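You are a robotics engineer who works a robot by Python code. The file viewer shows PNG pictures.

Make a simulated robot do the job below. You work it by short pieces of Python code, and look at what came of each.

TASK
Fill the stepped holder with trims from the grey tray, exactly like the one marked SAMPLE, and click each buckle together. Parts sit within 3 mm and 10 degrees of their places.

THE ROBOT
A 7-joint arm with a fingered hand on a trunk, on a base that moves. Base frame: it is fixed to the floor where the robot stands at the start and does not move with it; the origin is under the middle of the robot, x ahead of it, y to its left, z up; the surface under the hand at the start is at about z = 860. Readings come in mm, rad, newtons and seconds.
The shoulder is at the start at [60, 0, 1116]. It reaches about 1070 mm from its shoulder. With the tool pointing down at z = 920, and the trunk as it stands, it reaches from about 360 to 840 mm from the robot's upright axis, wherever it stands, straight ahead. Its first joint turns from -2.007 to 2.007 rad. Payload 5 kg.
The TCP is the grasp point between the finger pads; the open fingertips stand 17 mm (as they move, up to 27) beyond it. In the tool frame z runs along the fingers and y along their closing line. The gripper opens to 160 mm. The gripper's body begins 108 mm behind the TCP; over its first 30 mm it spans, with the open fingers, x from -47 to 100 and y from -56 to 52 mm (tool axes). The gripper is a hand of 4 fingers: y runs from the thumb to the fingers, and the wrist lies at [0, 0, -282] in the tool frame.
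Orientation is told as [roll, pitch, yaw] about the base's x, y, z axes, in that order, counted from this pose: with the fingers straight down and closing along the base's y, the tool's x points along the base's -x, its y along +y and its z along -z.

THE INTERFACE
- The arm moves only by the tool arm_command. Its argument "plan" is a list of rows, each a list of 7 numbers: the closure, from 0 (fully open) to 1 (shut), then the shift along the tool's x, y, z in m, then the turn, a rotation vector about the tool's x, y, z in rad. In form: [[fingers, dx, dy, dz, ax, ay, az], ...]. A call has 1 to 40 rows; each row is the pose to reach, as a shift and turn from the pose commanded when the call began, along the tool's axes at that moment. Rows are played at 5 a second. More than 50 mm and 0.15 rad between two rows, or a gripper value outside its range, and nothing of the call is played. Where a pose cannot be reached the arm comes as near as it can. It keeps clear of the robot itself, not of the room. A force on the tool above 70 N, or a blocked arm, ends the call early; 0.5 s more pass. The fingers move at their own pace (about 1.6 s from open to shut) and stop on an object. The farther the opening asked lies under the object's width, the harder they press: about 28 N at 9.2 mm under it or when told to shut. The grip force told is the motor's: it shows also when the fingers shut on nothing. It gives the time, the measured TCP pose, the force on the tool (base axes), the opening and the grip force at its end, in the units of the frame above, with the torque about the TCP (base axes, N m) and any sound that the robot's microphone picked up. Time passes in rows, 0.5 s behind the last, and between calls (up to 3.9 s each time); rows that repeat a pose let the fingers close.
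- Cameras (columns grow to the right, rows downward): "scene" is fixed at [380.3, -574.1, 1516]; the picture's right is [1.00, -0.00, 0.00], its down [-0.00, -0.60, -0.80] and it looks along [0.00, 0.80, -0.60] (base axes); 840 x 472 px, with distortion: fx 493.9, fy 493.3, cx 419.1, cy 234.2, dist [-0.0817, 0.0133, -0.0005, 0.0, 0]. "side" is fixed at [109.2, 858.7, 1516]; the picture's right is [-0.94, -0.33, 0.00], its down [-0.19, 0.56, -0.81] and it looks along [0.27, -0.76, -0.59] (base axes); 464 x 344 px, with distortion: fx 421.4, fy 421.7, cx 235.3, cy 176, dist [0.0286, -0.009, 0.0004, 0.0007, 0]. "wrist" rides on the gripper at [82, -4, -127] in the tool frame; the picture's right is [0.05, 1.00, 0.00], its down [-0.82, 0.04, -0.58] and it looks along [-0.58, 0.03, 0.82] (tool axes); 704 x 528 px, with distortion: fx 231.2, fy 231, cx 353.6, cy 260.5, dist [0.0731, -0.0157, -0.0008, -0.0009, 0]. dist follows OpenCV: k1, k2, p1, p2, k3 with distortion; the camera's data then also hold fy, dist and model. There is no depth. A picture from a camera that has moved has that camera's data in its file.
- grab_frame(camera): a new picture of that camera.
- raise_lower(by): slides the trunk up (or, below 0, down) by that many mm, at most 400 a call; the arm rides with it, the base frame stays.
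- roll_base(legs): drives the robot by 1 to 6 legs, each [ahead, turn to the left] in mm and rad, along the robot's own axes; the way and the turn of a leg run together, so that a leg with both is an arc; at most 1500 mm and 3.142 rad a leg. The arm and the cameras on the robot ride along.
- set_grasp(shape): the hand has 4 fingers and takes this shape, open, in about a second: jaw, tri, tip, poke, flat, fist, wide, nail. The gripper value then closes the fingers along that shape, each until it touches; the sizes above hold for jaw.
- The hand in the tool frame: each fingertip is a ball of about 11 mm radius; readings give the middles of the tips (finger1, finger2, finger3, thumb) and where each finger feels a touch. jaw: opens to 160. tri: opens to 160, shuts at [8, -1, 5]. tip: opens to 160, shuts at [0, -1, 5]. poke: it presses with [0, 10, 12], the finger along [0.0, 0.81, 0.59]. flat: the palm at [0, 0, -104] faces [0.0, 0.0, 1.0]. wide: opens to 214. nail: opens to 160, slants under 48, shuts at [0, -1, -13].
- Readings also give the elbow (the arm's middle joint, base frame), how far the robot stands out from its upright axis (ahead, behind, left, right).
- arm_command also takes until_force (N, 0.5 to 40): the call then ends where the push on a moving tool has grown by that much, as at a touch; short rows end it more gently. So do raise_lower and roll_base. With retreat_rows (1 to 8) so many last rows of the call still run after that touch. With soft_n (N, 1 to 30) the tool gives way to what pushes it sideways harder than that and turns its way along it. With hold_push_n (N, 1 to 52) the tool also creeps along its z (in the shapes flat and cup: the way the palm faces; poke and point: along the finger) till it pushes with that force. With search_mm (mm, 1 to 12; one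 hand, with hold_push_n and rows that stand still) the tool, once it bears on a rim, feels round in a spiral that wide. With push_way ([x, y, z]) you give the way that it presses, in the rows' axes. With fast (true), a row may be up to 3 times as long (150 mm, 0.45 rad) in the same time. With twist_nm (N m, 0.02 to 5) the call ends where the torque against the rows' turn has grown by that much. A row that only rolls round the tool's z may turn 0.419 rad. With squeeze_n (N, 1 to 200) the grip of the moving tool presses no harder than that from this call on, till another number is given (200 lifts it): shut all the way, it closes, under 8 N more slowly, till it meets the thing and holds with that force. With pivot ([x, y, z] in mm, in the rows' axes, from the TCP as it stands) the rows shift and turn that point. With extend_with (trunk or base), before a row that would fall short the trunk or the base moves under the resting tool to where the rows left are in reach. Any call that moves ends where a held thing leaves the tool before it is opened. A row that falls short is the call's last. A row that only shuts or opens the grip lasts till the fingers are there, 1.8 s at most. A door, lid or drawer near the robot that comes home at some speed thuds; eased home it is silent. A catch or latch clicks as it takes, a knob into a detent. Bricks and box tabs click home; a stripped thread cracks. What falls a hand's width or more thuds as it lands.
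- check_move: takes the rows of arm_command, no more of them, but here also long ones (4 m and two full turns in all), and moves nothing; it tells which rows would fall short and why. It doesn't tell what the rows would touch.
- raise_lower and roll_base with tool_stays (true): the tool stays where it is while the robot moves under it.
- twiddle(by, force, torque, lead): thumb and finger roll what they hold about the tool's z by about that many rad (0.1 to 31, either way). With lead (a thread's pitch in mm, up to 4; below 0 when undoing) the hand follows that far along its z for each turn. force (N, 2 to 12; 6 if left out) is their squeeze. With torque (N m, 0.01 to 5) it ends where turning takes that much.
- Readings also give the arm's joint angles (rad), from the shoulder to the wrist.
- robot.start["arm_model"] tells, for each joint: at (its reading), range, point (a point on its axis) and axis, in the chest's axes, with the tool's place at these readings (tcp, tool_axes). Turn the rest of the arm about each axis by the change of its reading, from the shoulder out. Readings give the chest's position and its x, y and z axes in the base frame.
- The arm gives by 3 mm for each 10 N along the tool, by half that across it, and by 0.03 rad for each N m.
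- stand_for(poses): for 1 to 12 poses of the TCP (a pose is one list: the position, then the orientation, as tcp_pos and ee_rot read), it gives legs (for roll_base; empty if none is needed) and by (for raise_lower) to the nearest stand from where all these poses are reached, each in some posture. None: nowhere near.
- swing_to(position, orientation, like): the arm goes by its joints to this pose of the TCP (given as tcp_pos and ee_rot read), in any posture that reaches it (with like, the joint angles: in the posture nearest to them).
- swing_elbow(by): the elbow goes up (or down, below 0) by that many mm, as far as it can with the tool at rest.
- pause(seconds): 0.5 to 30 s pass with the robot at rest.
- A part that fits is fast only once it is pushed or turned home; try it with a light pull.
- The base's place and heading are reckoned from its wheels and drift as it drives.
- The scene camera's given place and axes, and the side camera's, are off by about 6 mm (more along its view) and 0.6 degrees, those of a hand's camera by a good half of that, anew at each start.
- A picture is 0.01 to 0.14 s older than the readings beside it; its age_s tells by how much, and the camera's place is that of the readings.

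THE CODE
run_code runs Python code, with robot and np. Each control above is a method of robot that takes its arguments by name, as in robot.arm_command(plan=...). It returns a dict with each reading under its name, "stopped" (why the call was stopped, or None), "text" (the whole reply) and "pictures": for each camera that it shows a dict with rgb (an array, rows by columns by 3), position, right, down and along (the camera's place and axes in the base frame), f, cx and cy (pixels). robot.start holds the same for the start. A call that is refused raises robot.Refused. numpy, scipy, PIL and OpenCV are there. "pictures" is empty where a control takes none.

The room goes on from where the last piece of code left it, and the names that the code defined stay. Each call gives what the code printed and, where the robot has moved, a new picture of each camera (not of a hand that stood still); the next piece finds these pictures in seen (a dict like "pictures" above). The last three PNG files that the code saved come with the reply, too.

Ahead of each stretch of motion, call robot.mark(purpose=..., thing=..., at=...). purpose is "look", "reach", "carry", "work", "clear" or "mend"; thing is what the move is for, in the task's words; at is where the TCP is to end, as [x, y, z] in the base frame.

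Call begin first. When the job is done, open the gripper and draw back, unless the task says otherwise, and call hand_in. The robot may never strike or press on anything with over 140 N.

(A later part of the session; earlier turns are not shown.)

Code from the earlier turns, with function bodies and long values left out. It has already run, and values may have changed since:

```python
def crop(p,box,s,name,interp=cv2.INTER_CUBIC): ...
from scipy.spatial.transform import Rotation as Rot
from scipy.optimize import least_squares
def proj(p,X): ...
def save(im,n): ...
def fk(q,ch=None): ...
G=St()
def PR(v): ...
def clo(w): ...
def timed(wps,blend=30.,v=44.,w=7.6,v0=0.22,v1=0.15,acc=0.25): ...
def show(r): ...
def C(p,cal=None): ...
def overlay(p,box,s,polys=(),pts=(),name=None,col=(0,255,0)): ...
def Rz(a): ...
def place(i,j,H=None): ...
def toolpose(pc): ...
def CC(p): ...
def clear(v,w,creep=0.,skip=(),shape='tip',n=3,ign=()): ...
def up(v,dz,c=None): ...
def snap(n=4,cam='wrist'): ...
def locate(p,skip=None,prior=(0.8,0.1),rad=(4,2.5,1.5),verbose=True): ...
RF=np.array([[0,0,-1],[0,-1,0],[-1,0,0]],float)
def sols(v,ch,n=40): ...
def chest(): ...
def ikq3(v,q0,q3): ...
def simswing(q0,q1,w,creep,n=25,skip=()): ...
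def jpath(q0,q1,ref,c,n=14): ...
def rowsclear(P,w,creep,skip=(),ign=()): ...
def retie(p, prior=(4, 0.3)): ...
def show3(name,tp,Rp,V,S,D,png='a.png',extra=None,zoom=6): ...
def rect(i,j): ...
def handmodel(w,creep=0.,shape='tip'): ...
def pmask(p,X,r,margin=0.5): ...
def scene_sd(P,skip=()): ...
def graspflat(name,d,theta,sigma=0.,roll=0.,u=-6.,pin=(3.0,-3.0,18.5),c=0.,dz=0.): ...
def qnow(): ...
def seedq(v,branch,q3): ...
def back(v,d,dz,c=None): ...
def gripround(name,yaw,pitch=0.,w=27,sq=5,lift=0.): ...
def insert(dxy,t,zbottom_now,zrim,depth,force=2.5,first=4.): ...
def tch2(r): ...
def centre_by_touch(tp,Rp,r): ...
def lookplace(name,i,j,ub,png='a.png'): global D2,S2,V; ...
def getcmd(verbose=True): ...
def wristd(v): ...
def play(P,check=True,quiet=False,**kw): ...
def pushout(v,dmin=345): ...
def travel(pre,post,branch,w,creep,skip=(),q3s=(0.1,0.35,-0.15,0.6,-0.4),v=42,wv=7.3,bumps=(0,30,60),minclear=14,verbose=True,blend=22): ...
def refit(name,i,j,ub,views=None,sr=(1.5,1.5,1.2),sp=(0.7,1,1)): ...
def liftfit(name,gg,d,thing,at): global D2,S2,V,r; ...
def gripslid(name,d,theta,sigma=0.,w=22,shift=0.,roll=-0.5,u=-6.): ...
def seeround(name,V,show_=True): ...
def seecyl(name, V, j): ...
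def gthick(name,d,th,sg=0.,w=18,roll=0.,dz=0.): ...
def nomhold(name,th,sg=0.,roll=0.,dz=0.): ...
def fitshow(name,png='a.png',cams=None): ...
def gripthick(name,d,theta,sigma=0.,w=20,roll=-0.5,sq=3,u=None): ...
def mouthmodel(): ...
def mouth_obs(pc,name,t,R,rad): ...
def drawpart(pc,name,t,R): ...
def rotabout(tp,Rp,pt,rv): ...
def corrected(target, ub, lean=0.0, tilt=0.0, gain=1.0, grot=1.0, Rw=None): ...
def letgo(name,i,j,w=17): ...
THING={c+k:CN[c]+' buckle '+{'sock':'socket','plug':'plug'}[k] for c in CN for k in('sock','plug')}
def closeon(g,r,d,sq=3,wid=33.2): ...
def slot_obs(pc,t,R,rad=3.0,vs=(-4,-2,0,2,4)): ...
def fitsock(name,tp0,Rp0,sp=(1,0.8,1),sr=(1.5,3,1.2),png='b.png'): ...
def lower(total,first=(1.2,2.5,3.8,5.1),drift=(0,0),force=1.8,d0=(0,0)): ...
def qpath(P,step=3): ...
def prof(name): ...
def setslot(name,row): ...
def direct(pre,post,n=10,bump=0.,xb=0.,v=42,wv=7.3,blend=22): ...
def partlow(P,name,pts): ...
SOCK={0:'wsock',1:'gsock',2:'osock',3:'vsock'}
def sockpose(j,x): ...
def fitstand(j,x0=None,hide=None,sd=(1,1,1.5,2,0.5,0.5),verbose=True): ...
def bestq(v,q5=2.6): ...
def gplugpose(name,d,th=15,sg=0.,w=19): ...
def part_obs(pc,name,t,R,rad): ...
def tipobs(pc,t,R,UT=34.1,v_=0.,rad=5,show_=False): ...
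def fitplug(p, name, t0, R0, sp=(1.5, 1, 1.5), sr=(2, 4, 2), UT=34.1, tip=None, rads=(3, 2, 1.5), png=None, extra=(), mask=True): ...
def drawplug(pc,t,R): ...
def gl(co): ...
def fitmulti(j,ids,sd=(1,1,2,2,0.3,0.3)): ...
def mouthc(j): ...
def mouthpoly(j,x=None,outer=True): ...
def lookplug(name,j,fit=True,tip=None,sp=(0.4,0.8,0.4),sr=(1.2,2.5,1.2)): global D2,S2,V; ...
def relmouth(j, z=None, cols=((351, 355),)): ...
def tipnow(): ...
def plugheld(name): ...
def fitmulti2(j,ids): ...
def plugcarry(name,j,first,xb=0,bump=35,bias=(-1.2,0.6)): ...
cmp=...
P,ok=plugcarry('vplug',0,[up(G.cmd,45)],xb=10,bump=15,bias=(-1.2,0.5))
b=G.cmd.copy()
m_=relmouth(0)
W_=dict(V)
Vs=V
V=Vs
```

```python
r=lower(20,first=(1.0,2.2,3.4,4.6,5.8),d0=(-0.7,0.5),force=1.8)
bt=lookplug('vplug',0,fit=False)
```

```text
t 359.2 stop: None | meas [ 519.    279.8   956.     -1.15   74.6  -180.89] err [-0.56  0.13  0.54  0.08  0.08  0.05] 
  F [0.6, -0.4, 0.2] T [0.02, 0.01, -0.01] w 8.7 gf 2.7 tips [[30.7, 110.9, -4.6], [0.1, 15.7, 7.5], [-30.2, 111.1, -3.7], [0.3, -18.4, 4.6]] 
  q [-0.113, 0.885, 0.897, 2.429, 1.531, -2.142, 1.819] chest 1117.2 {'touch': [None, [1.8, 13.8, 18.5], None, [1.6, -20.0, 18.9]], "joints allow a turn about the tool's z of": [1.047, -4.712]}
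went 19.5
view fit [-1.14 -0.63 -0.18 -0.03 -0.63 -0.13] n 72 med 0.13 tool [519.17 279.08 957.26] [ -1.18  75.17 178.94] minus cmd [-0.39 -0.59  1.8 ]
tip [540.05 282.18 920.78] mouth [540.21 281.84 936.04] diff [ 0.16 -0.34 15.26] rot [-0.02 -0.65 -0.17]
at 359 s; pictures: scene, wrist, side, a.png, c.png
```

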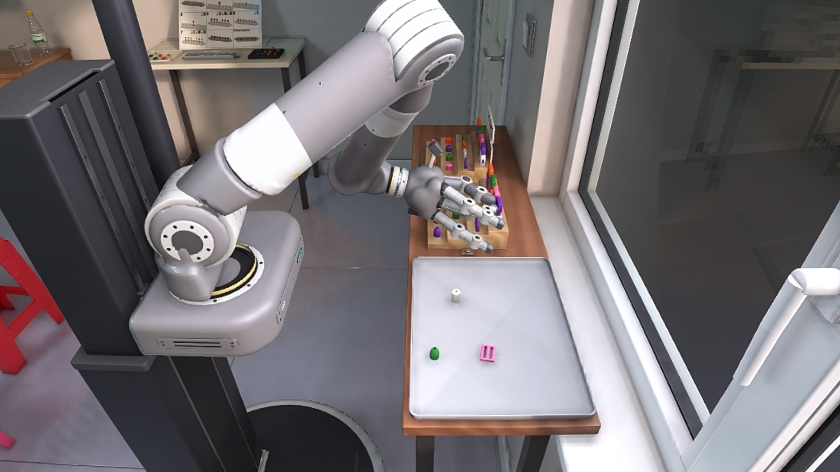

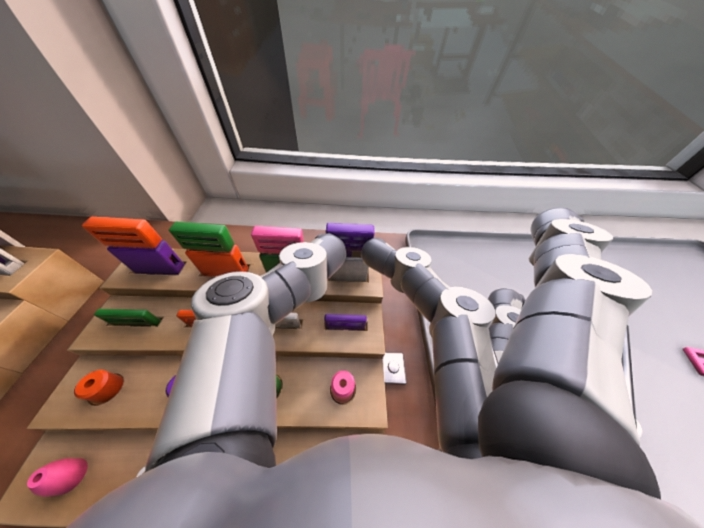

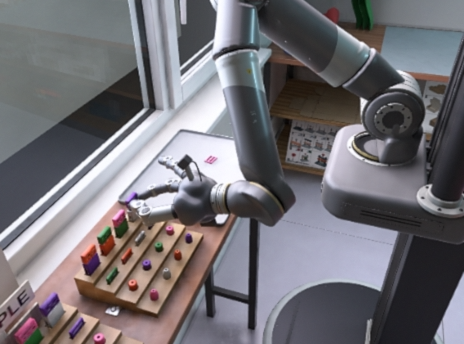

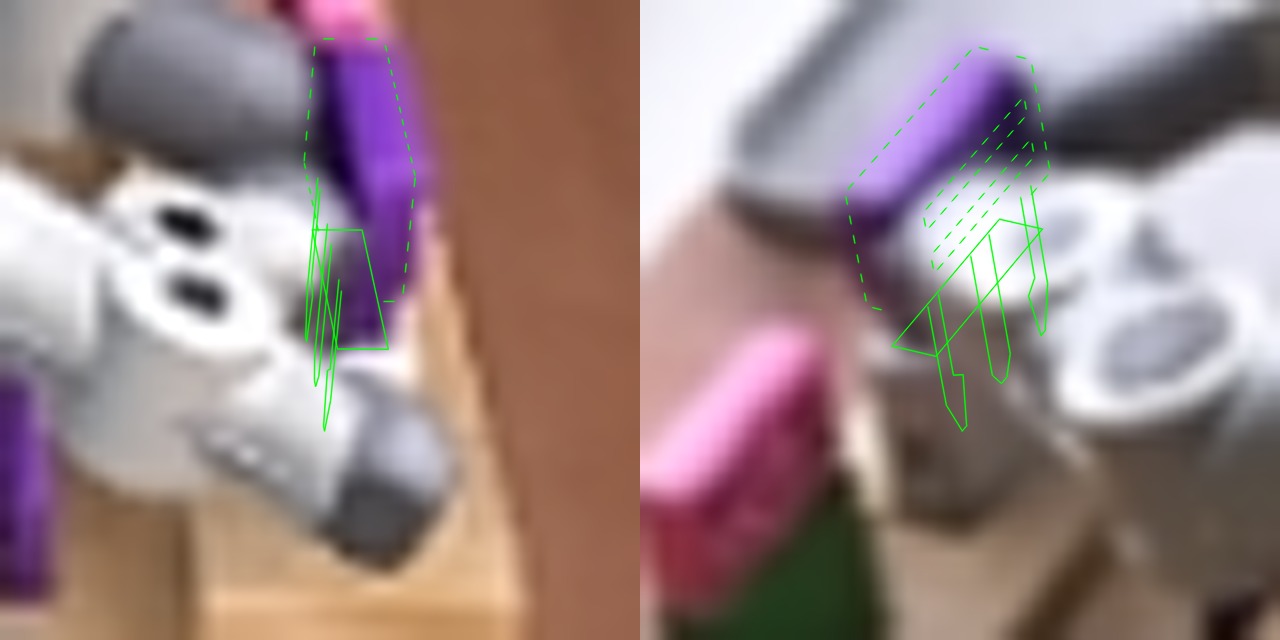

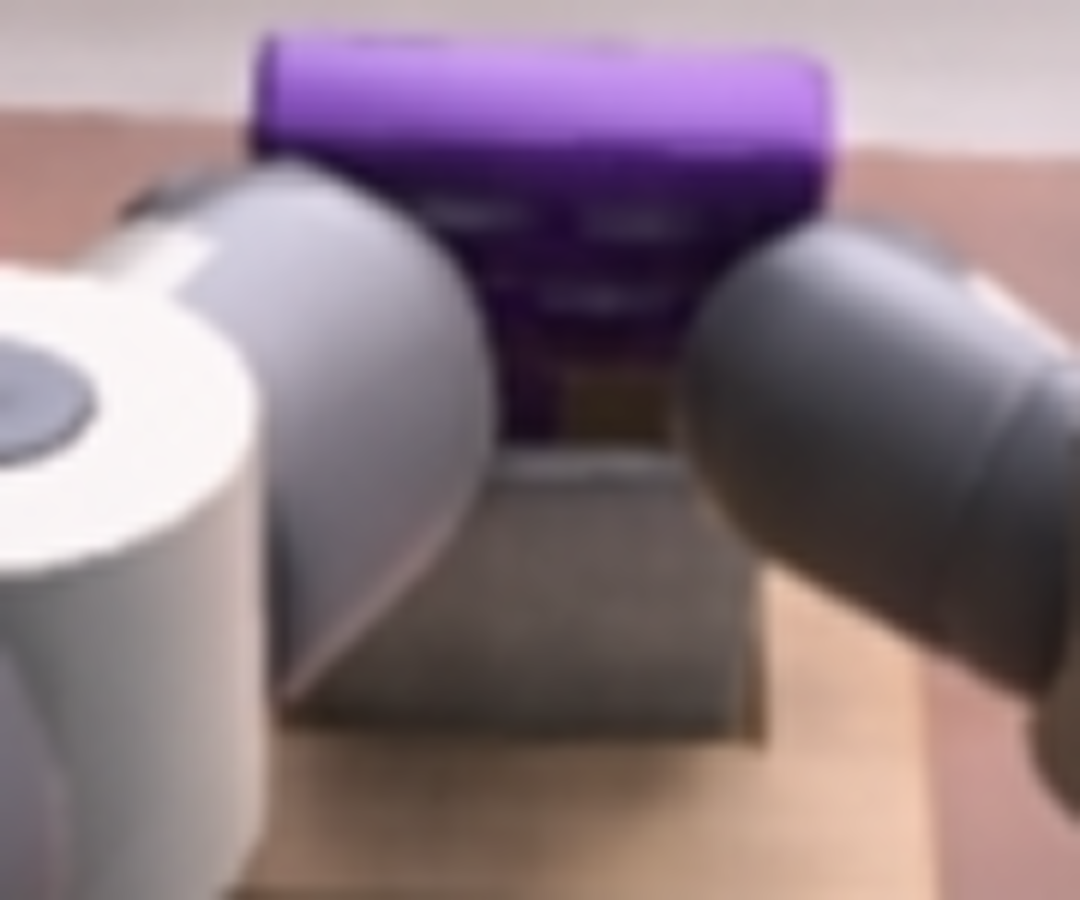

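```python
r=letgo('vplug',3,0);show(r);print([l for l in r['text'].split('\n') if 'sound' in l.lower() or 'click' in l.lower()])
V=snap();S2=snap(4,'scene');D2=snap(4,'side');pc,t,R=locate(V)
crop(V,(75,205,395,295),5,'a.png');crop(G.views[76],(0,195,260,285),6,'b.png')
for C_,kw,rr in G.log:
    for k_ in rr:
        if 'sound' in k_.lower() or 'hear' in k_.lower() or 'click' in str(rr[k_]).lower()[:2000] and k_!='text': print(rr.get('time_s'),k_,rr[k_])
```

```text
t 360.7 stop: None | meas [ 518.4   279.9   956.5    -1.15   74.6  -180.89] err [0.84 0.23 0.74 0.08 0.08 0.05] 
  F [0.2, -0.3, 0.6] T [0.01, -0.02, 0.05] w 16.6 gf 0.0 tips [[29.8, 124.6, -15.4], [-0.1, 19.3, 6.4], [-29.2, 123.4, -13.5], [-0.4, -22.2, 3.9]] 
  q [-0.117, 0.885, 0.895, 2.431, 1.536, -2.143, 1.824] chest 1117.2 {"joints allow a turn about the tool's z of": [1.047, -4.712]}
[]
view fit [-1.23 -1.44 -1.26 -0.03 -0.58 -0.08] n 73 med 0.15 tool [517.93 279.12 956.51] [ -1.06  75.06 179.04] minus cmd [ 0.37 -0.54  0.75]
at 361 s; pictures: scene, wrist, side, a.png, b.png
```

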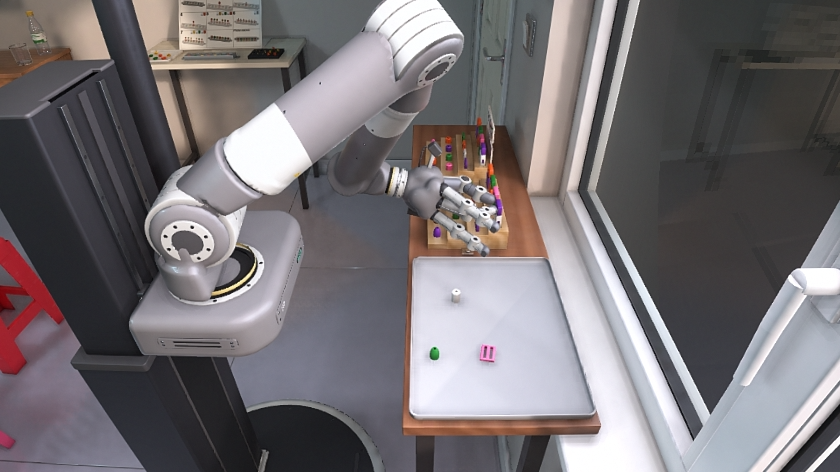

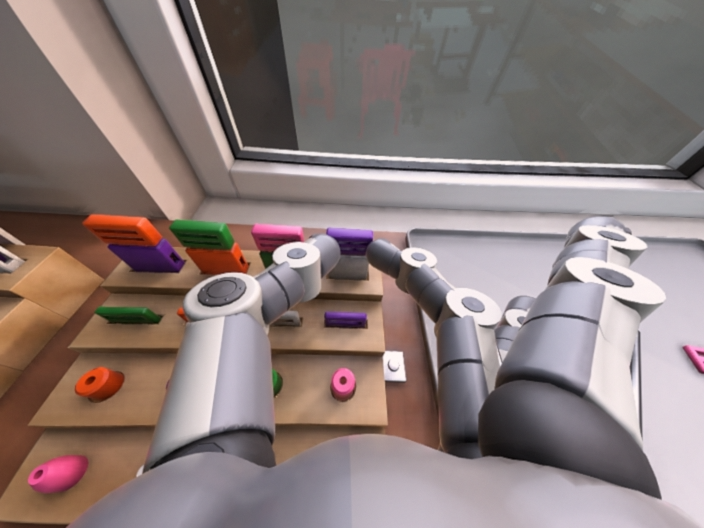

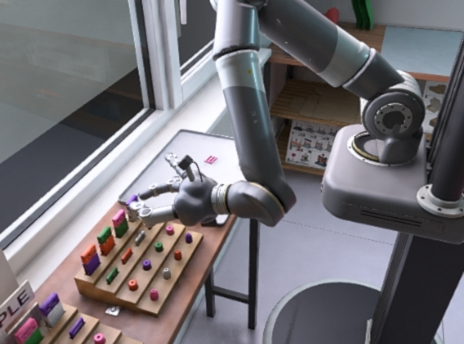

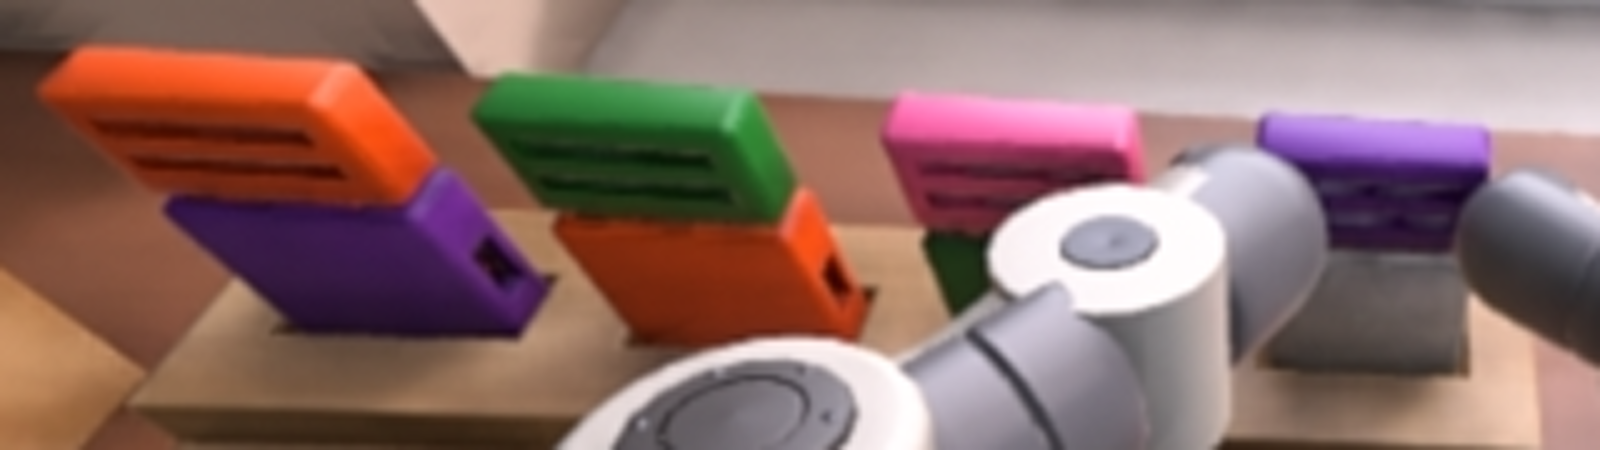

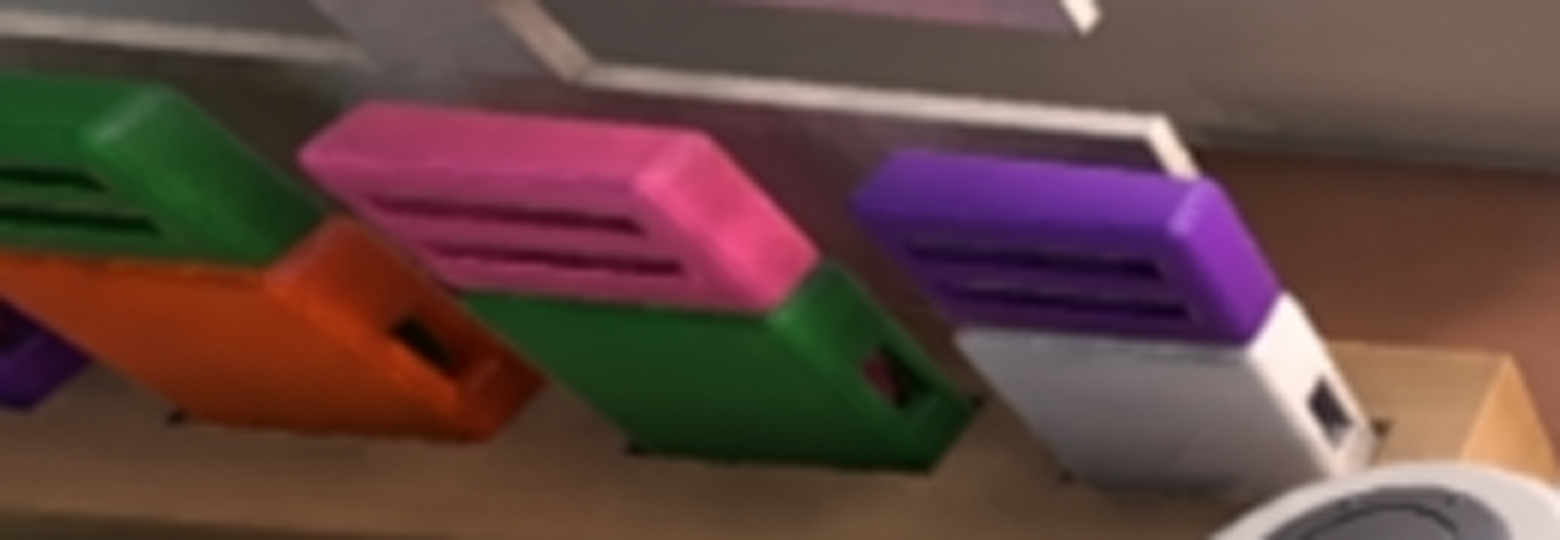

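```python
PLUG={0:'vplug',1:'pplug',2:'gplug',3:'oplug'}
def plugpose(base,x): return base+[x[0],x[1],28.0+9.5+x[2]],Rz(G.H[3]+x[3])@Rot.from_euler('xy',x[4:6],degrees=True).as_matrix()@RF
def fitseated(name,base,views,sd=(1.5,1.5,3,2,1.5,1.5),x0=None):
    x=np.zeros(6) if x0 is None else np.array(x0,float);x0=x.copy();cs=[CC(p) for p in views]
    for rd in(4,2.5,1.5):
        ob=[]
        for p,pc in zip(views,cs):
            t,R=plugpose(base,x);X,uv,n=part_obs(pc,name,t,R,rd);ok=(X[:,0]<7)&~pmask(p,X@R.T+t,p['r'],2);ob.append((pc,X[ok],uv[ok],n[ok]))
        f=lambda x:np.concatenate([((proj(pc,X@plugpose(base,x)[1].T+plugpose(base,x)[0])-uv)*n).sum(1)/0.5 for pc,X,uv,n in ob if len(X)]+[(x-x0)/sd])
        s_=least_squares(f,x,loss='cauchy',f_scale=1.5);x=s_.x
    sdv=np.sqrt(np.diag(np.linalg.inv(s_.jac.T@s_.jac)));t,R=plugpose(base,x);print(name,x,'sd',sdv[:3],'n',[len(o[1]) for o in ob],'top',t+R@[-10.5,0,0]);return x
print([(p_['id'],p_['r']['time_s']) for p_ in G.views[78:]])
G.PL={}
G.PL[3]=fitseated('oplug',place(3,3),[G.views[i] for i in(80,81,84,85,88,90)]+[V])
G.PL[2]=fitseated('gplug',place(3,2),[G.views[i] for i in(84,85,88,90)]+[V])
G.PL[1]=fitseated('pplug',place(3,1),[G.views[i] for i in(88,90)]+[V])
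G.PL[0]=fitseated('vplug',place(3,0),[V])
L=[]
for j in range(4): L+=[l for l in drawplug(pc,*plugpose(place(3,j),G.PL[j]))][:-3]
save(overlay(V,(75,205,395,295),5,L),'a.png')
```

```text
[(78, 306.2), (79, 311.2), (80, 317.3), (81, 320.3), (82, 325.9), (83, 331.1), (84, 335.1), (85, 338.0), (86, 345.0), (87, 350.1), (88, 355.8), (89, 356.5), (90, 359.2), (91, 360.7)]
oplug [-1.34 -0.41  2.32  2.61  3.59 -4.43] sd [0.25 0.25 0.29] n [5, 35, 38, 40, 39, 50, 51] top [539.18 436.57 958.32]
gplug [-1.82 -0.66  2.11 -1.97  0.03 -3.49] sd [0.34 0.27 0.36] n [14, 27, 47, 48, 50] top [538.72 385.13 958.14]
pplug [-2.39 -1.23  3.36 -0.21  0.39 -3.11] sd [0.62 0.3  0.6 ] n [22, 48, 44] top [538.09 332.56 959.39]
vplug [-2.83  0.49  3.28 -1.48  0.06 -0.87] sd [1.2  0.25 1.16] n [29] top [537.94 282.44 959.33]
at 361 s; pictures: a.png
```

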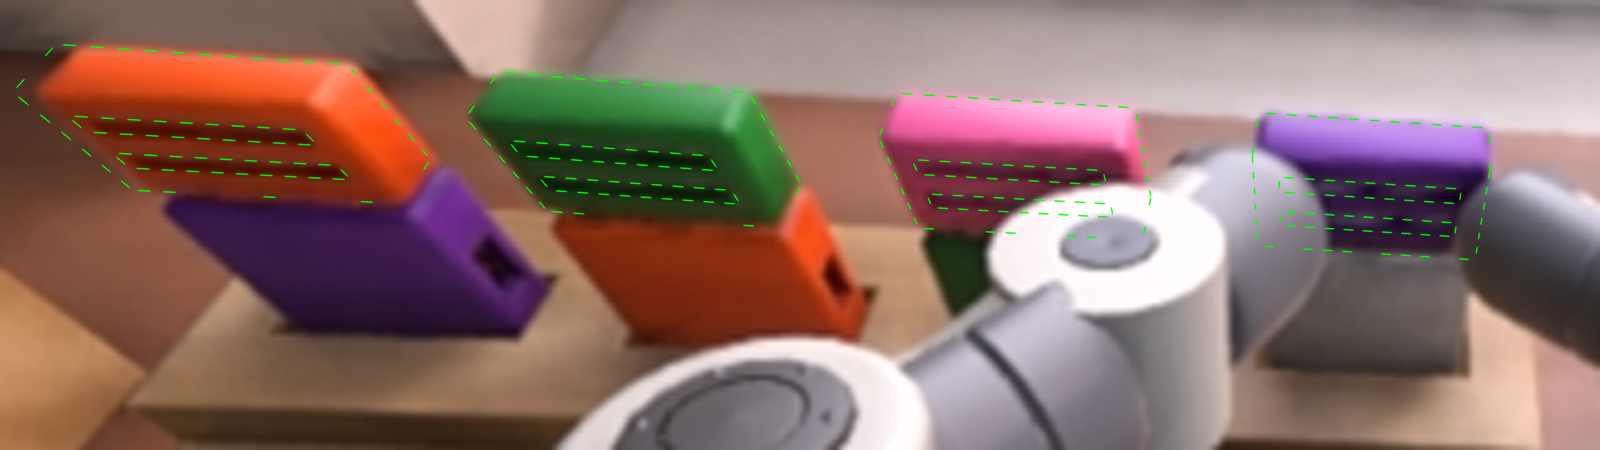

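```python
def presspose(xy,ztop,c=1.0): return np.array([xy[0],xy[1]-3.6,ztop+19.2,0,0,-180.,c])
p=presspose([540.0,281.9],959);print(p,PR(p)[1]@[0,-3.6,19]+p[:3])
pre=[back(G.cmd,10,14),back(G.cmd,6,42,clo(8))];post=[up(p,22,clo(1)),up(p,9,clo(1))]
P=direct(pre,post,bump=5);o=qpath(P);print(rowsclear(P[2:],10,0.2),rowsclear(P,17,0.2));print(np.round(P,1))
for j in range(4):
    pj=presspose(place(3,j),956);print(j,clear(pj,0,0.7,skip=('H'+PLUG[j],'H'+SOCK[j]),n=3),bestq(pj,2.3))
```

```text
[ 540.   278.3  978.2    0.     0.  -180.     1. ] [540.  281.9 959.2]
rows 15 wrist min 334 every row is in reach
q end [ 0.37  1.06  1.48  1.7   2.6  -1.72  0.22] elbow [ 390.  -86. 1304.] min margin [1.49 1.07 1.01 0.1  0.26 0.72 1.18] max step 0.2 err 0.0002 elbow zmin 1304.0 xmax 390.0
((10.8, 'tnail', 'Hvplug'), [540.0, 278.0, 987.0]) ((7.6, 'fnail', 'Hvplug'), [511.0, 280.0, 968.0])
[[ 511.   279.7  967.8   -1.2   74.5 -180.9    0.9]
 [ 510.7  279.7  991.1   -1.2   74.2 -180.9    0.9]
 [ 513.9  279.6  999.2   -0.9   68.4 -180.6    1. ]
 [ 516.6  279.4 1000.8   -0.6   61.4 -180.4    1. ]
 [ 519.2  279.3 1002.1   -0.5   54.4 -180.3    1. ]
 [ 521.9  279.2 1003.1   -0.4   47.4 -180.2    1. ]
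 [ 524.6  279.  1003.8   -0.3   40.3 -180.1    1. ]
 [ 527.3  278.9 1004.    -0.2   33.3 -180.1    1. ]
 [ 530.   278.8 1003.8   -0.2   26.2 -180.     1. ]
 [ 532.7  278.7 1003.1   -0.1   19.2 -180.     1. ]
 [ 535.1  278.5 1002.3   -0.1   12.8 -180.     1. ]
 [ 537.1  278.4 1001.5   -0.     7.6 -180.     1. ]
 [ 538.7  278.4 1000.8   -0.     3.5 -180.     1. ]
 [ 539.7  278.3  996.5   -0.     0.7 -180.     1. ]
 [ 540.   278.3  987.2    0.     0.  -180.     1. ]]
0 [(17.4, 'thumb', 'Hpplug'), (28.9, 'tnail', 'Hgsock'), (47.7, 'tnail', 'step3')] (np.float64(0.36), [0.35, 1.4, 1.75, 1.71, 2.5, -2.14, 0.55])
1 [(13.1, 'finger', 'Hvplug'), (17.4, 'thumb', 'Hgplug'), (26.7, 'finger', 'Hwsock')] (np.float64(0.37), [0.22, 1.42, 1.75, 1.6, 2.49, -2.17, 0.6])
2 [(13.1, 'finger', 'Hpplug'), (17.4, 'thumb', 'Hoplug'), (21.1, 'idle-', 'Hvplug')] (np.float64(0.39), [0.08, 1.43, 1.75, 1.48, 2.47, -2.2, 0.62])
3 [(13.1, 'finger', 'Hgplug'), (21.1, 'idle-', 'Hpplug'), (26.7, 'finger', 'Hosock')] (np.float64(0.42), [-0.06, 1.44, 1.75, 1.33, 2.44, -2.22, 0.62])
at 361 s; pictures: scene, wrist, side
```

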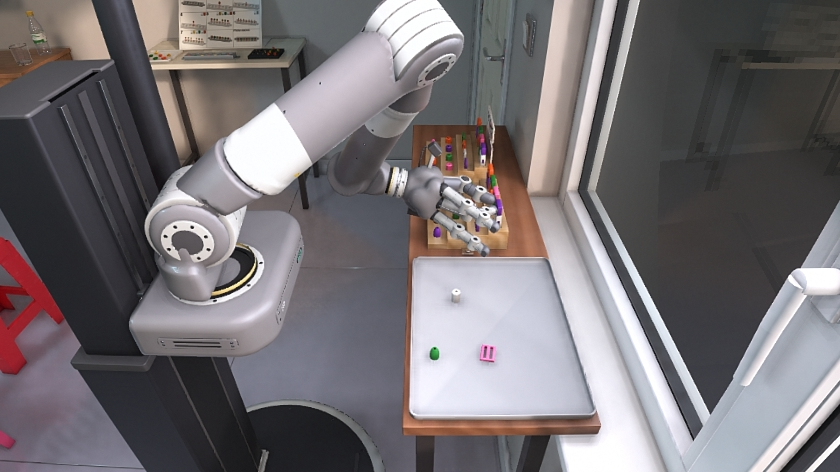

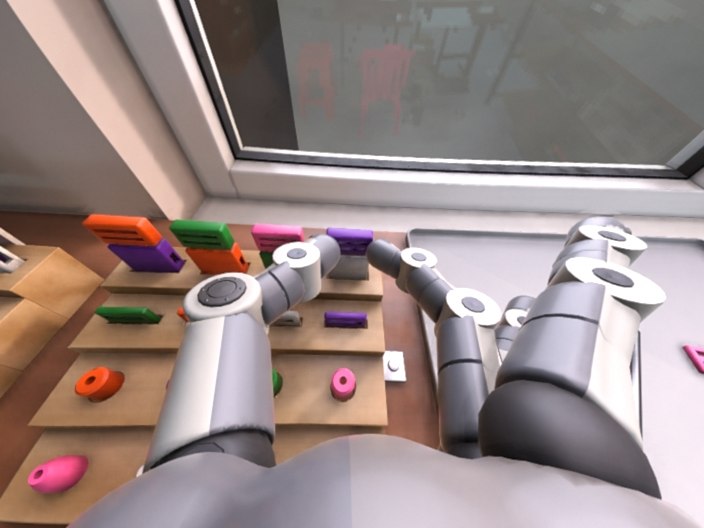

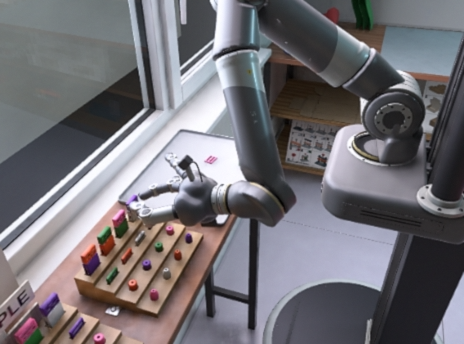

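```python
pre=[back(G.cmd,10,14),back(G.cmd,6,42)];post=[up(p,22,1.0),up(p,9,1.0)]
P=direct(pre,post,bump=5)
robot.mark(purpose='reach',thing='purple buckle plug',at=[float(x) for x in p[:3]])
r=play(P)
V=snap();S2=snap(4,'scene');D2=snap(4,'side');pc,t,R=locate(V)
VV=G.views[91]
G.PL[0]=fitseated('vplug',place(3,0),[V,VV]);G.PL[1]=fitseated('pplug',place(3,1),[V,VV,G.views[88]]);G.PL[2]=fitseated('gplug',place(3,2),[V,VV,G.views[84]]);G.PL[3]=fitseated('oplug',place(3,3),[V,VV,G.views[81]])
L=[]
for j in range(4): L+=[l for l in drawplug(pc,*plugpose(place(3,j),G.PL[j]))][:-3]
save(overlay(V,(75,175,405,295),5,L),'a.png');crop(D2,(70,185,160,290),9,'b.png');crop(S2,(465,150,535,250),9,'c.png')
```

```text
rows 15 wrist min 334 every row is in reach
t 364.2 stop: None | meas [ 540.5   279.8   987.8     0.23    0.23 -179.97] err [0.5  1.5  0.6  0.23 0.23 0.03] 
  F [0.0, -0.7, 0.8] T [-0.02, 0.02, 0.01] w 0.0 gf 2.8 tips [[29.9, 112.6, -5.1], [-0.2, 7.4, 5.5], [-29.8, 114.0, -5.9], [-0.2, -12.2, 3.9]] 
  q [0.368, 1.091, 1.513, 1.695, 2.585, -1.765, 0.262] chest 1118.0 {"joints allow a turn about the tool's z of": [3.142, -4.014]}
view fit [-0.17 -1.4   0.12 -0.14 -0.13 -0.29] n 100 med 0.34 tool [540.36 278.6  987.71] [  0.37   0.31 179.71] minus cmd [0.36 0.3  0.51]
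vplug [-0.11  0.46  0.71 -1.76  0.86 -0.24] sd [0.13 0.12 0.12] n [43, 26] top [540.77 282.26 956.75]
pplug [ 0.06 -0.02  0.62 -0.54 -0.46 -0.42] sd [0.09 0.1  0.1 ] n [62, 44, 21] top [541.03 333.93 956.67]
gplug [-0.09  0.8   0.08 -2.2  -0.24 -1.29] sd [0.1  0.12 0.09] n [49, 50, 15] top [540.85 386.63 956.13]
oplug [ 0.4   0.77  0.12 -0.42  0.34 -1.4 ] sd [0.08 0.22 0.08] n [37, 51, 34] top [541.44 438.39 956.17]
at 364 s; pictures: scene, wrist, side, a.png, b.png, c.png
```

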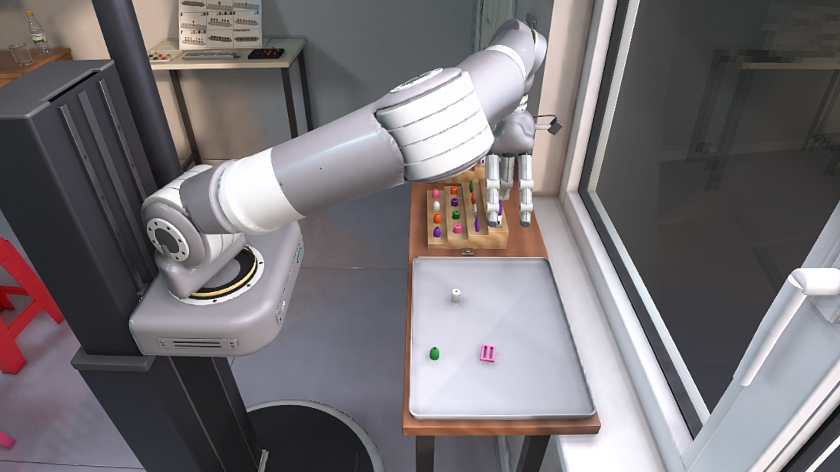

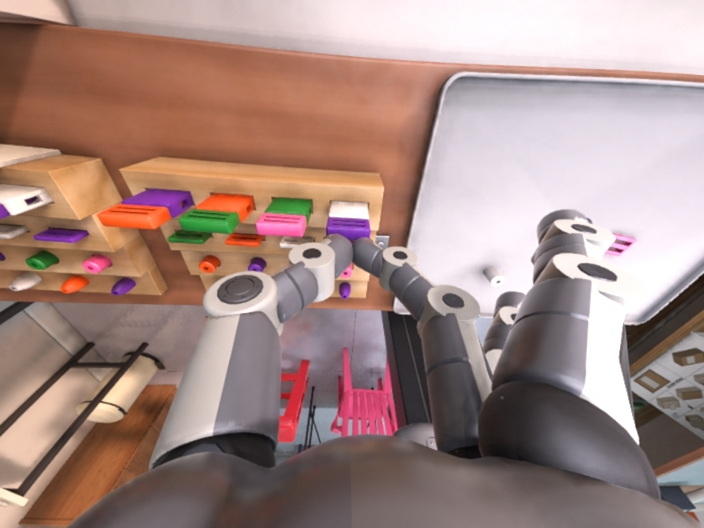

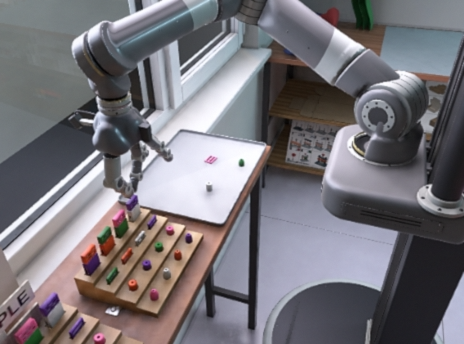

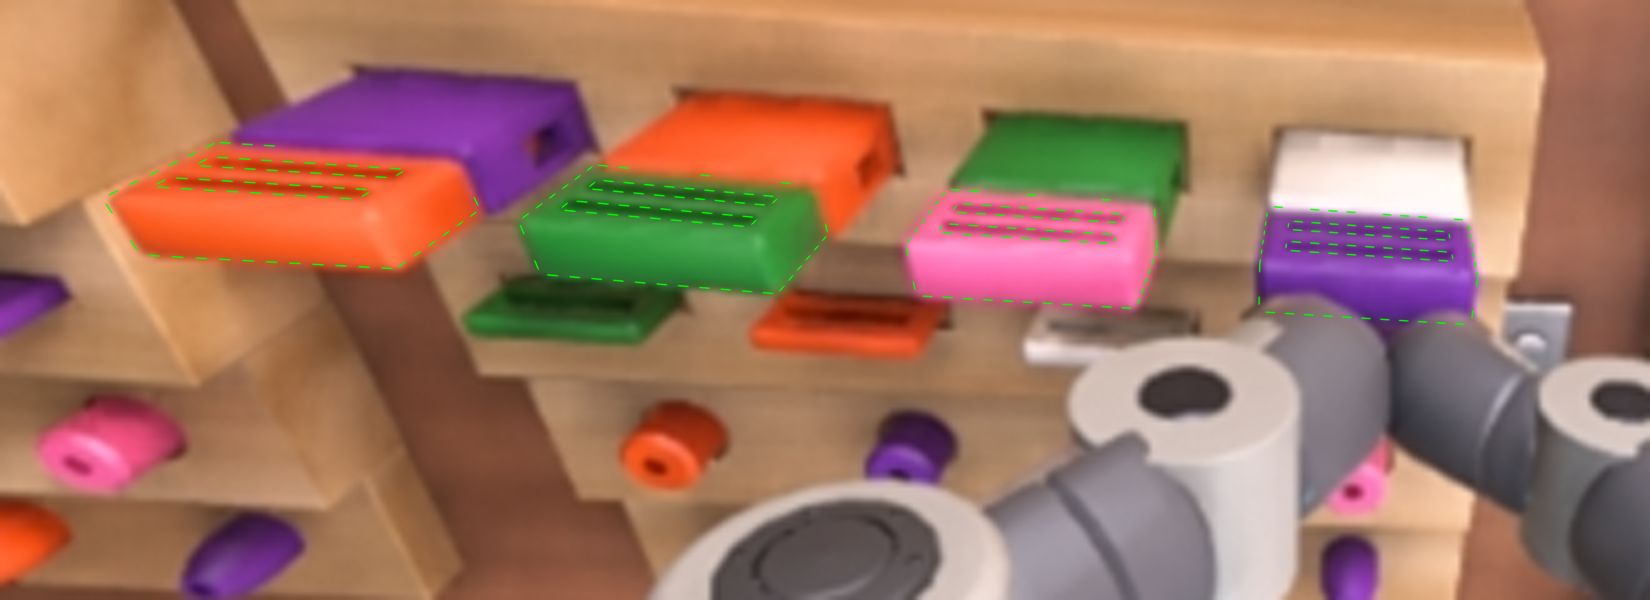

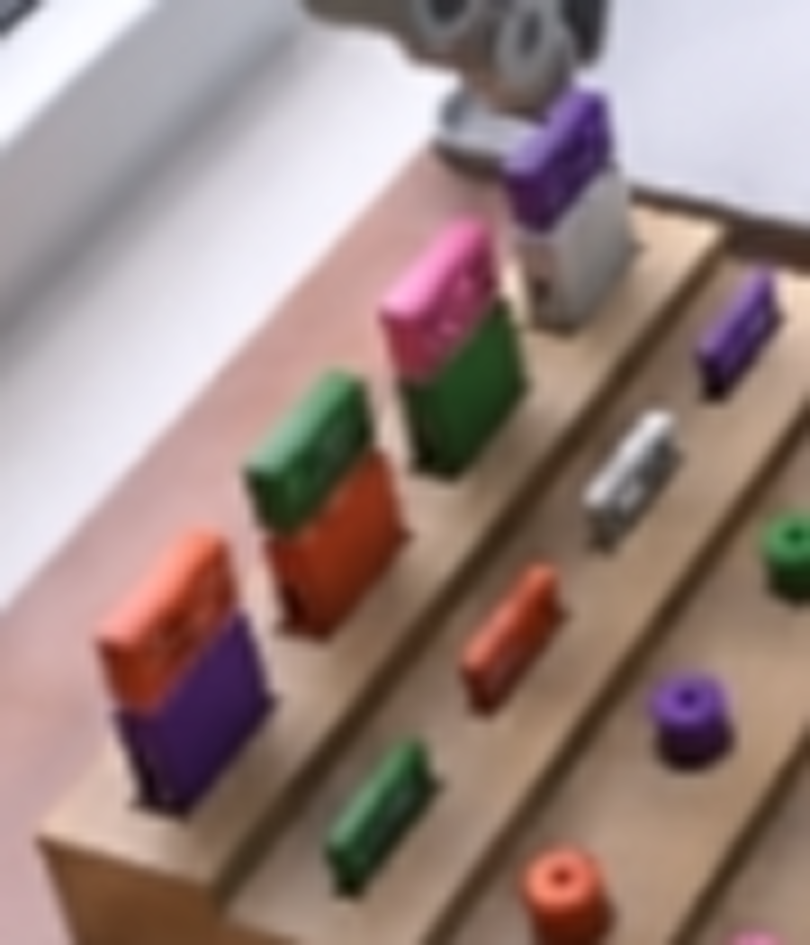

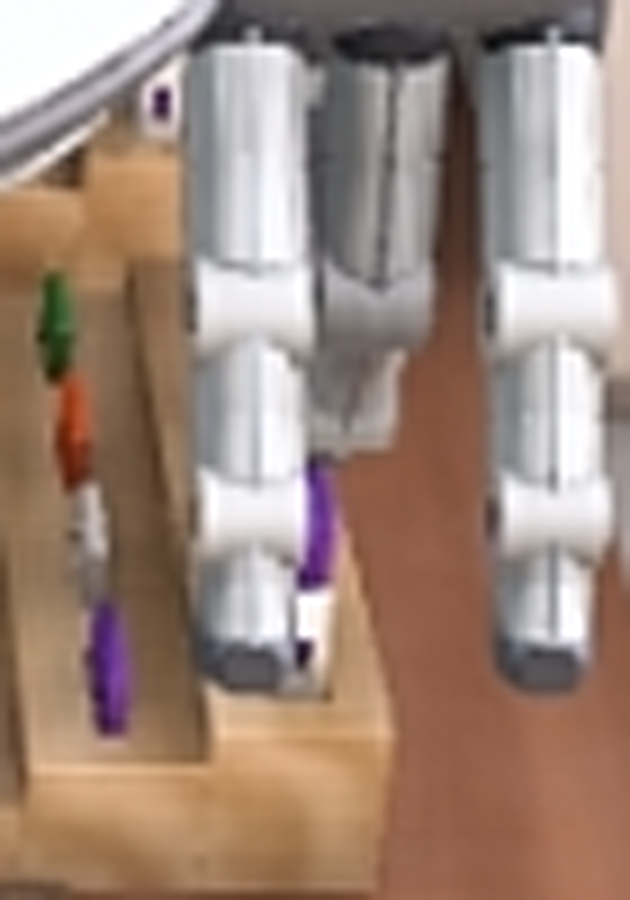

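```python
b=G.cmd.copy();b[0]+=0.2;b[1]-=1.2
robot.mark(purpose='work',thing='purple buckle plug',at=[float(b[0]),float(b[1]),975.0])
zs_=[3,7,10,11.5]+list(np.arange(12.7,27,1.2))
r=play([up(b,-z) for z in zs_],until_force=20)
print(r['text'])
V=snap();pc,t,R=locate(V);crop(V,(290,190,410,290),8,'a.png')
```

```text
t 367.7 stop: stopped in row 15: the force on the tool changed by as much as was asked; the commanded pose now lies on the row's line, as far along as the tool got | meas [ 540.4   277.7   974.7    -0.52    0.4  -179.79] err [ 0.    0.    0.   -0.52  0.4   0.21] 
  F [-1.0, -0.4, 3.5] T [0.01, 0.05, 0.02] w 0.0 gf 2.2 tips [[29.6, 109.2, -3.0], [-0.6, 7.9, 5.4], [-29.1, 110.2, -3.9], [-0.2, -12.2, 3.9]] 
  q [0.377, 1.105, 1.501, 1.716, 2.548, -1.724, 0.25] chest 1118.0 {"joints allow a turn about the tool's z of": [3.142, -4.014], 'heard': 'snap', 'stopped in row 15': "the force on the tool changed by as much as was asked; the commanded pose now lies on the row's line, as far along as the tool got"}
time_s: 367.7
tcp_pos: [540.4, 277.7, 974.7]
ee_rot: [-0.009, 0.007, -3.138]
wrist_force: [-1.0, -0.4, 3.5]
ft_torque: [0.01, 0.05, 0.02]
width: 0.0
grip_force: 2.2
shape: tip
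fingertips: [[29.6, 109.2, -3.0], [-0.6, 7.9, 5.4], [-29.1, 110.2, -3.9], [-0.2, -12.2, 3.9]]
joint angles: [0.377, 1.105, 1.501, 1.716, 2.548, -1.724, 0.25]
elbow: [398.4, -91.4, 1289.2]
joints allow a turn about the tool's z of: [3.142, -4.014]
trunk travel left (down, up): [-727.0, 263.0]
robot x, y, heading: [1.0, -1.4, 0.0]
stands out: [646.0, 302.0, 348.0, 345.0]
chest position: [-0.0, -0.3, 1118.0]
chest axes: [[1.0, -0.0001, 0.0001], [0.0001, 1.0, -0.0001], [-0.0001, 0.0001, 1.0]]
heard: snap
stopped in row 15: the force on the tool changed by as much as was asked; the commanded pose now lies on the row's line, as far along as the tool got
view fit [ 0.44 -0.3   0.15 -0.24 -0.11 -0.31] n 97 med 0.32 tool [541.11 277.76 974.84] [ -0.17   0.53 179.78] minus cmd [0.71 0.06 0.14]
at 368 s; pictures: scene, wrist, side, a.png
```

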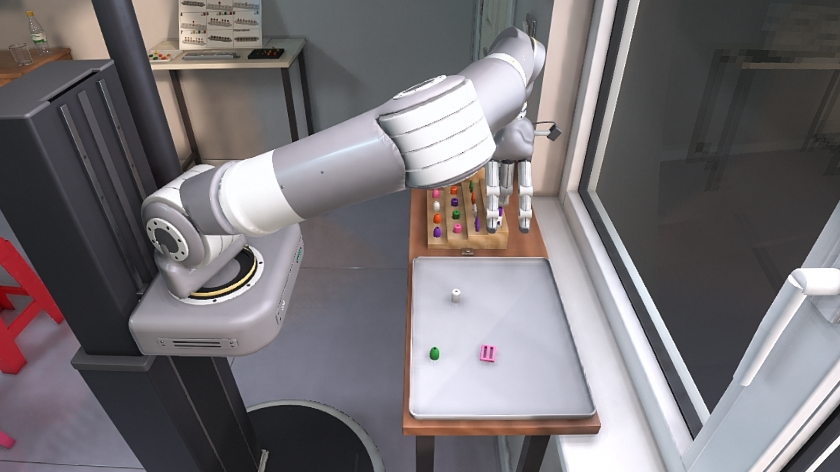

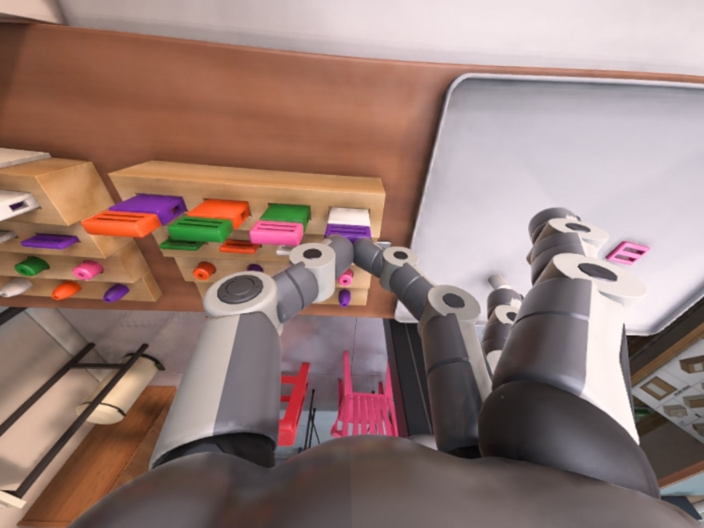

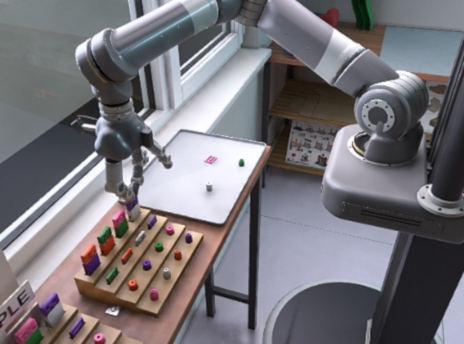

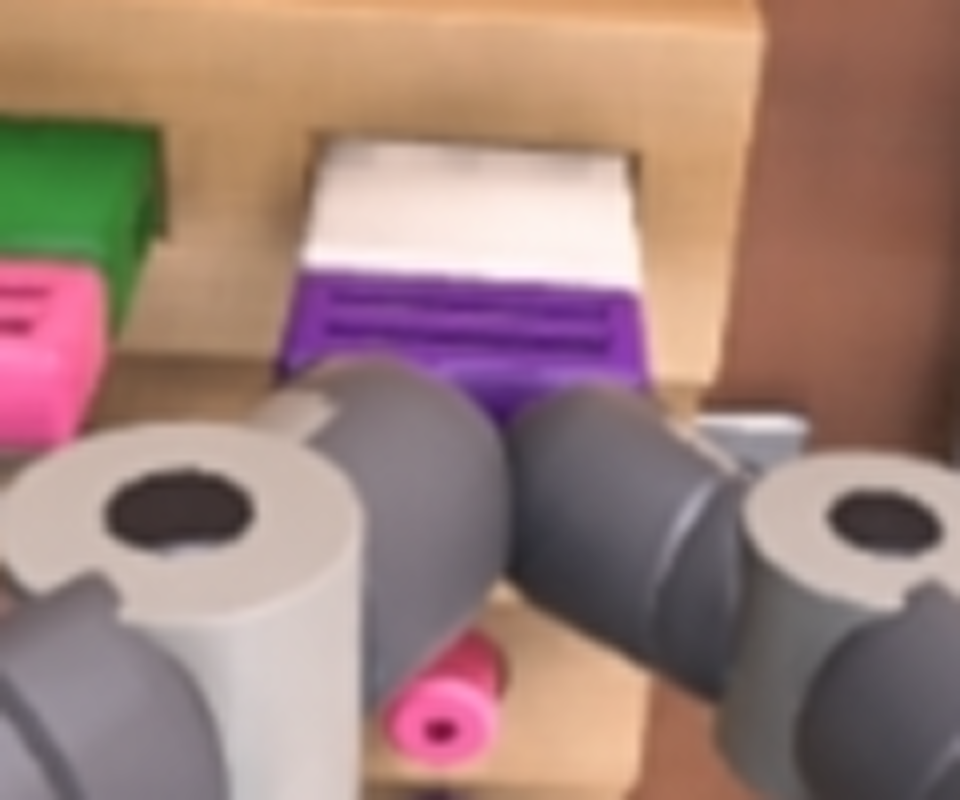

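```python
G.cmd=getcmd();G.snapped={0:True}
def pressplug(j,xy,force=20):
    name=PLUG[j];tgt=np.array([xy[0]-0.4,xy[1]-4.9,976.0,0,0,-180.,1.])
    robot.mark(purpose='reach',thing=THING[name],at=[float(x) for x in tgt[:3]])
    a=up(G.cmd,0);a[2]=990;b=tgt.copy();b[2]=990
    P=timed([G.cmd,a,b,up(tgt,5)],10,v=26);cl=rowsclear(P[1:-1],0,0.7);print(cl)
    r=play(P,quiet=True)
    if r['stopped']: return r
    robot.mark(purpose='work',thing=THING[name],at=[float(x) for x in tgt[:3]])
    r=play([up(tgt,z) for z in[2.5,0.8]+list(np.arange(-0.6,-15,-1.4))],until_force=force)
    G.cmd=getcmd();G.snapped[j]='snap' in str(r.get('heard',''));return r
for j,xy in((1,(541.0,333.9)),(2,(540.85,386.2)),(3,(541.2,438.1))):
    r=pressplug(j,xy);print(j,r.get('heard'))
    if not G.snapped.get(j): break
print(G.snapped)
```

```text
cmd [540.56 277.07 974.08] [   0.02   -0.01 -179.99] was [ 540.4  277.7  974.7    0.     0.  -180. ] res 0.5880776102291585
((10.1, 'tnail', 'Hpplug'), [541.0, 328.0, 987.0])
t 371.9 stop: stopped in row 11: the force on the tool changed by as much as was asked; the commanded pose now lies on the row's line, as far along as the tool got | meas [ 541.    330.7   974.9    -0.29    0.17 -180.02] err [ 0.    0.    0.   -0.29  0.17 -0.02] 
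  F [-0.4, 1.1, 3.1] T [0.04, -0.01, 0.02] w 0.0 gf 3.4 tips [[29.6, 109.2, -3.0], [0.7, 8.5, 6.9], [-29.1, 110.2, -3.9], [-0.2, -12.2, 3.9]] 
  q [0.232, 1.101, 1.449, 1.607, 2.569, -1.73, 0.272] chest 1118.2 {"joints allow a turn about the tool's z of": [3.142, -4.014], 'heard': 'snap', 'stopped in row 11': "the force on the tool changed by as much as was asked; the commanded pose now lies on the row's line, as far along as the tool got"}
cmd [540.1  329.02 974.32] [   0.    0. -180.] was [ 541.   330.7  974.9    0.     0.  -180. ] res 0.5751682262886276
1 snap
((10.1, 'tnail', 'Hgplug'), [540.0, 380.0, 987.0])
t 376.4 stop: stopped in row 12: the force on the tool changed by as much as was asked; the commanded pose now lies on the row's line, as far along as the tool got | meas [ 541.    382.2   974.3    -0.29    0.17 -180.02] err [ 0.    0.    0.   -0.29  0.17 -0.02] 
  F [0.4, 0.2, 5.9] T [0.03, 0.01, 0.0] w 0.0 gf 3.0 tips [[29.6, 109.2, -3.0], [-0.6, 8.4, 6.5], [-29.1, 110.2, -3.9], [-0.2, -12.2, 3.9]] 
  q [0.087, 1.112, 1.4, 1.482, 2.585, -1.747, 0.293] chest 1117.7 {"joints allow a turn about the tool's z of": [2.967, -4.014], 'heard': 'snap', 'stopped in row 12': "the force on the tool changed by as much as was asked; the commanded pose now lies on the row's line, as far along as the tool got"}
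cmd [540.88 381.57 973.67] [  -0.      0.01 -180.01] was [ 541.   382.2  974.3    0.     0.  -180. ] res 0.5844548420121419
2 snap
((10.1, 'tnail', 'Hoplug'), [541.0, 432.0, 987.0])
t 381.0 stop: stopped in row 12: the force on the tool changed by as much as was asked; the commanded pose now lies on the row's line, as far along as the tool got | meas [ 540.2   434.9   974.     -0.29    0.   -179.91] err [ 0.    0.    0.   -0.29  0.    0.09] 
  F [-0.5, -1.1, 3.3] T [-0.06, 0.03, -0.01] w 0.0 gf 2.9 tips [[29.6, 109.2, -3.0], [0.6, 7.7, 6.6], [-29.1, 110.2, -3.9], [0.1, -10.9, 4.4]] 
  q [-0.061, 1.133, 1.354, 1.333, 2.602, -1.78, 0.304] chest 1117.6 {"joints allow a turn about the tool's z of": [2.967, -4.014], 'heard': 'snap', 'stopped in row 12': "the force on the tool changed by as much as was asked; the commanded pose now lies on the row's line, as far along as the tool got"}
cmd [540.49 432.9  973.47] [   0.01   -0.01 -179.99] was [ 540.2  434.9  974.     0.     0.  -180. ] res 0.5385279598905476
3 snap
{0: True, 1: True, 2: True, 3: True}
at 381 s; pictures: scene, wrist, side
```

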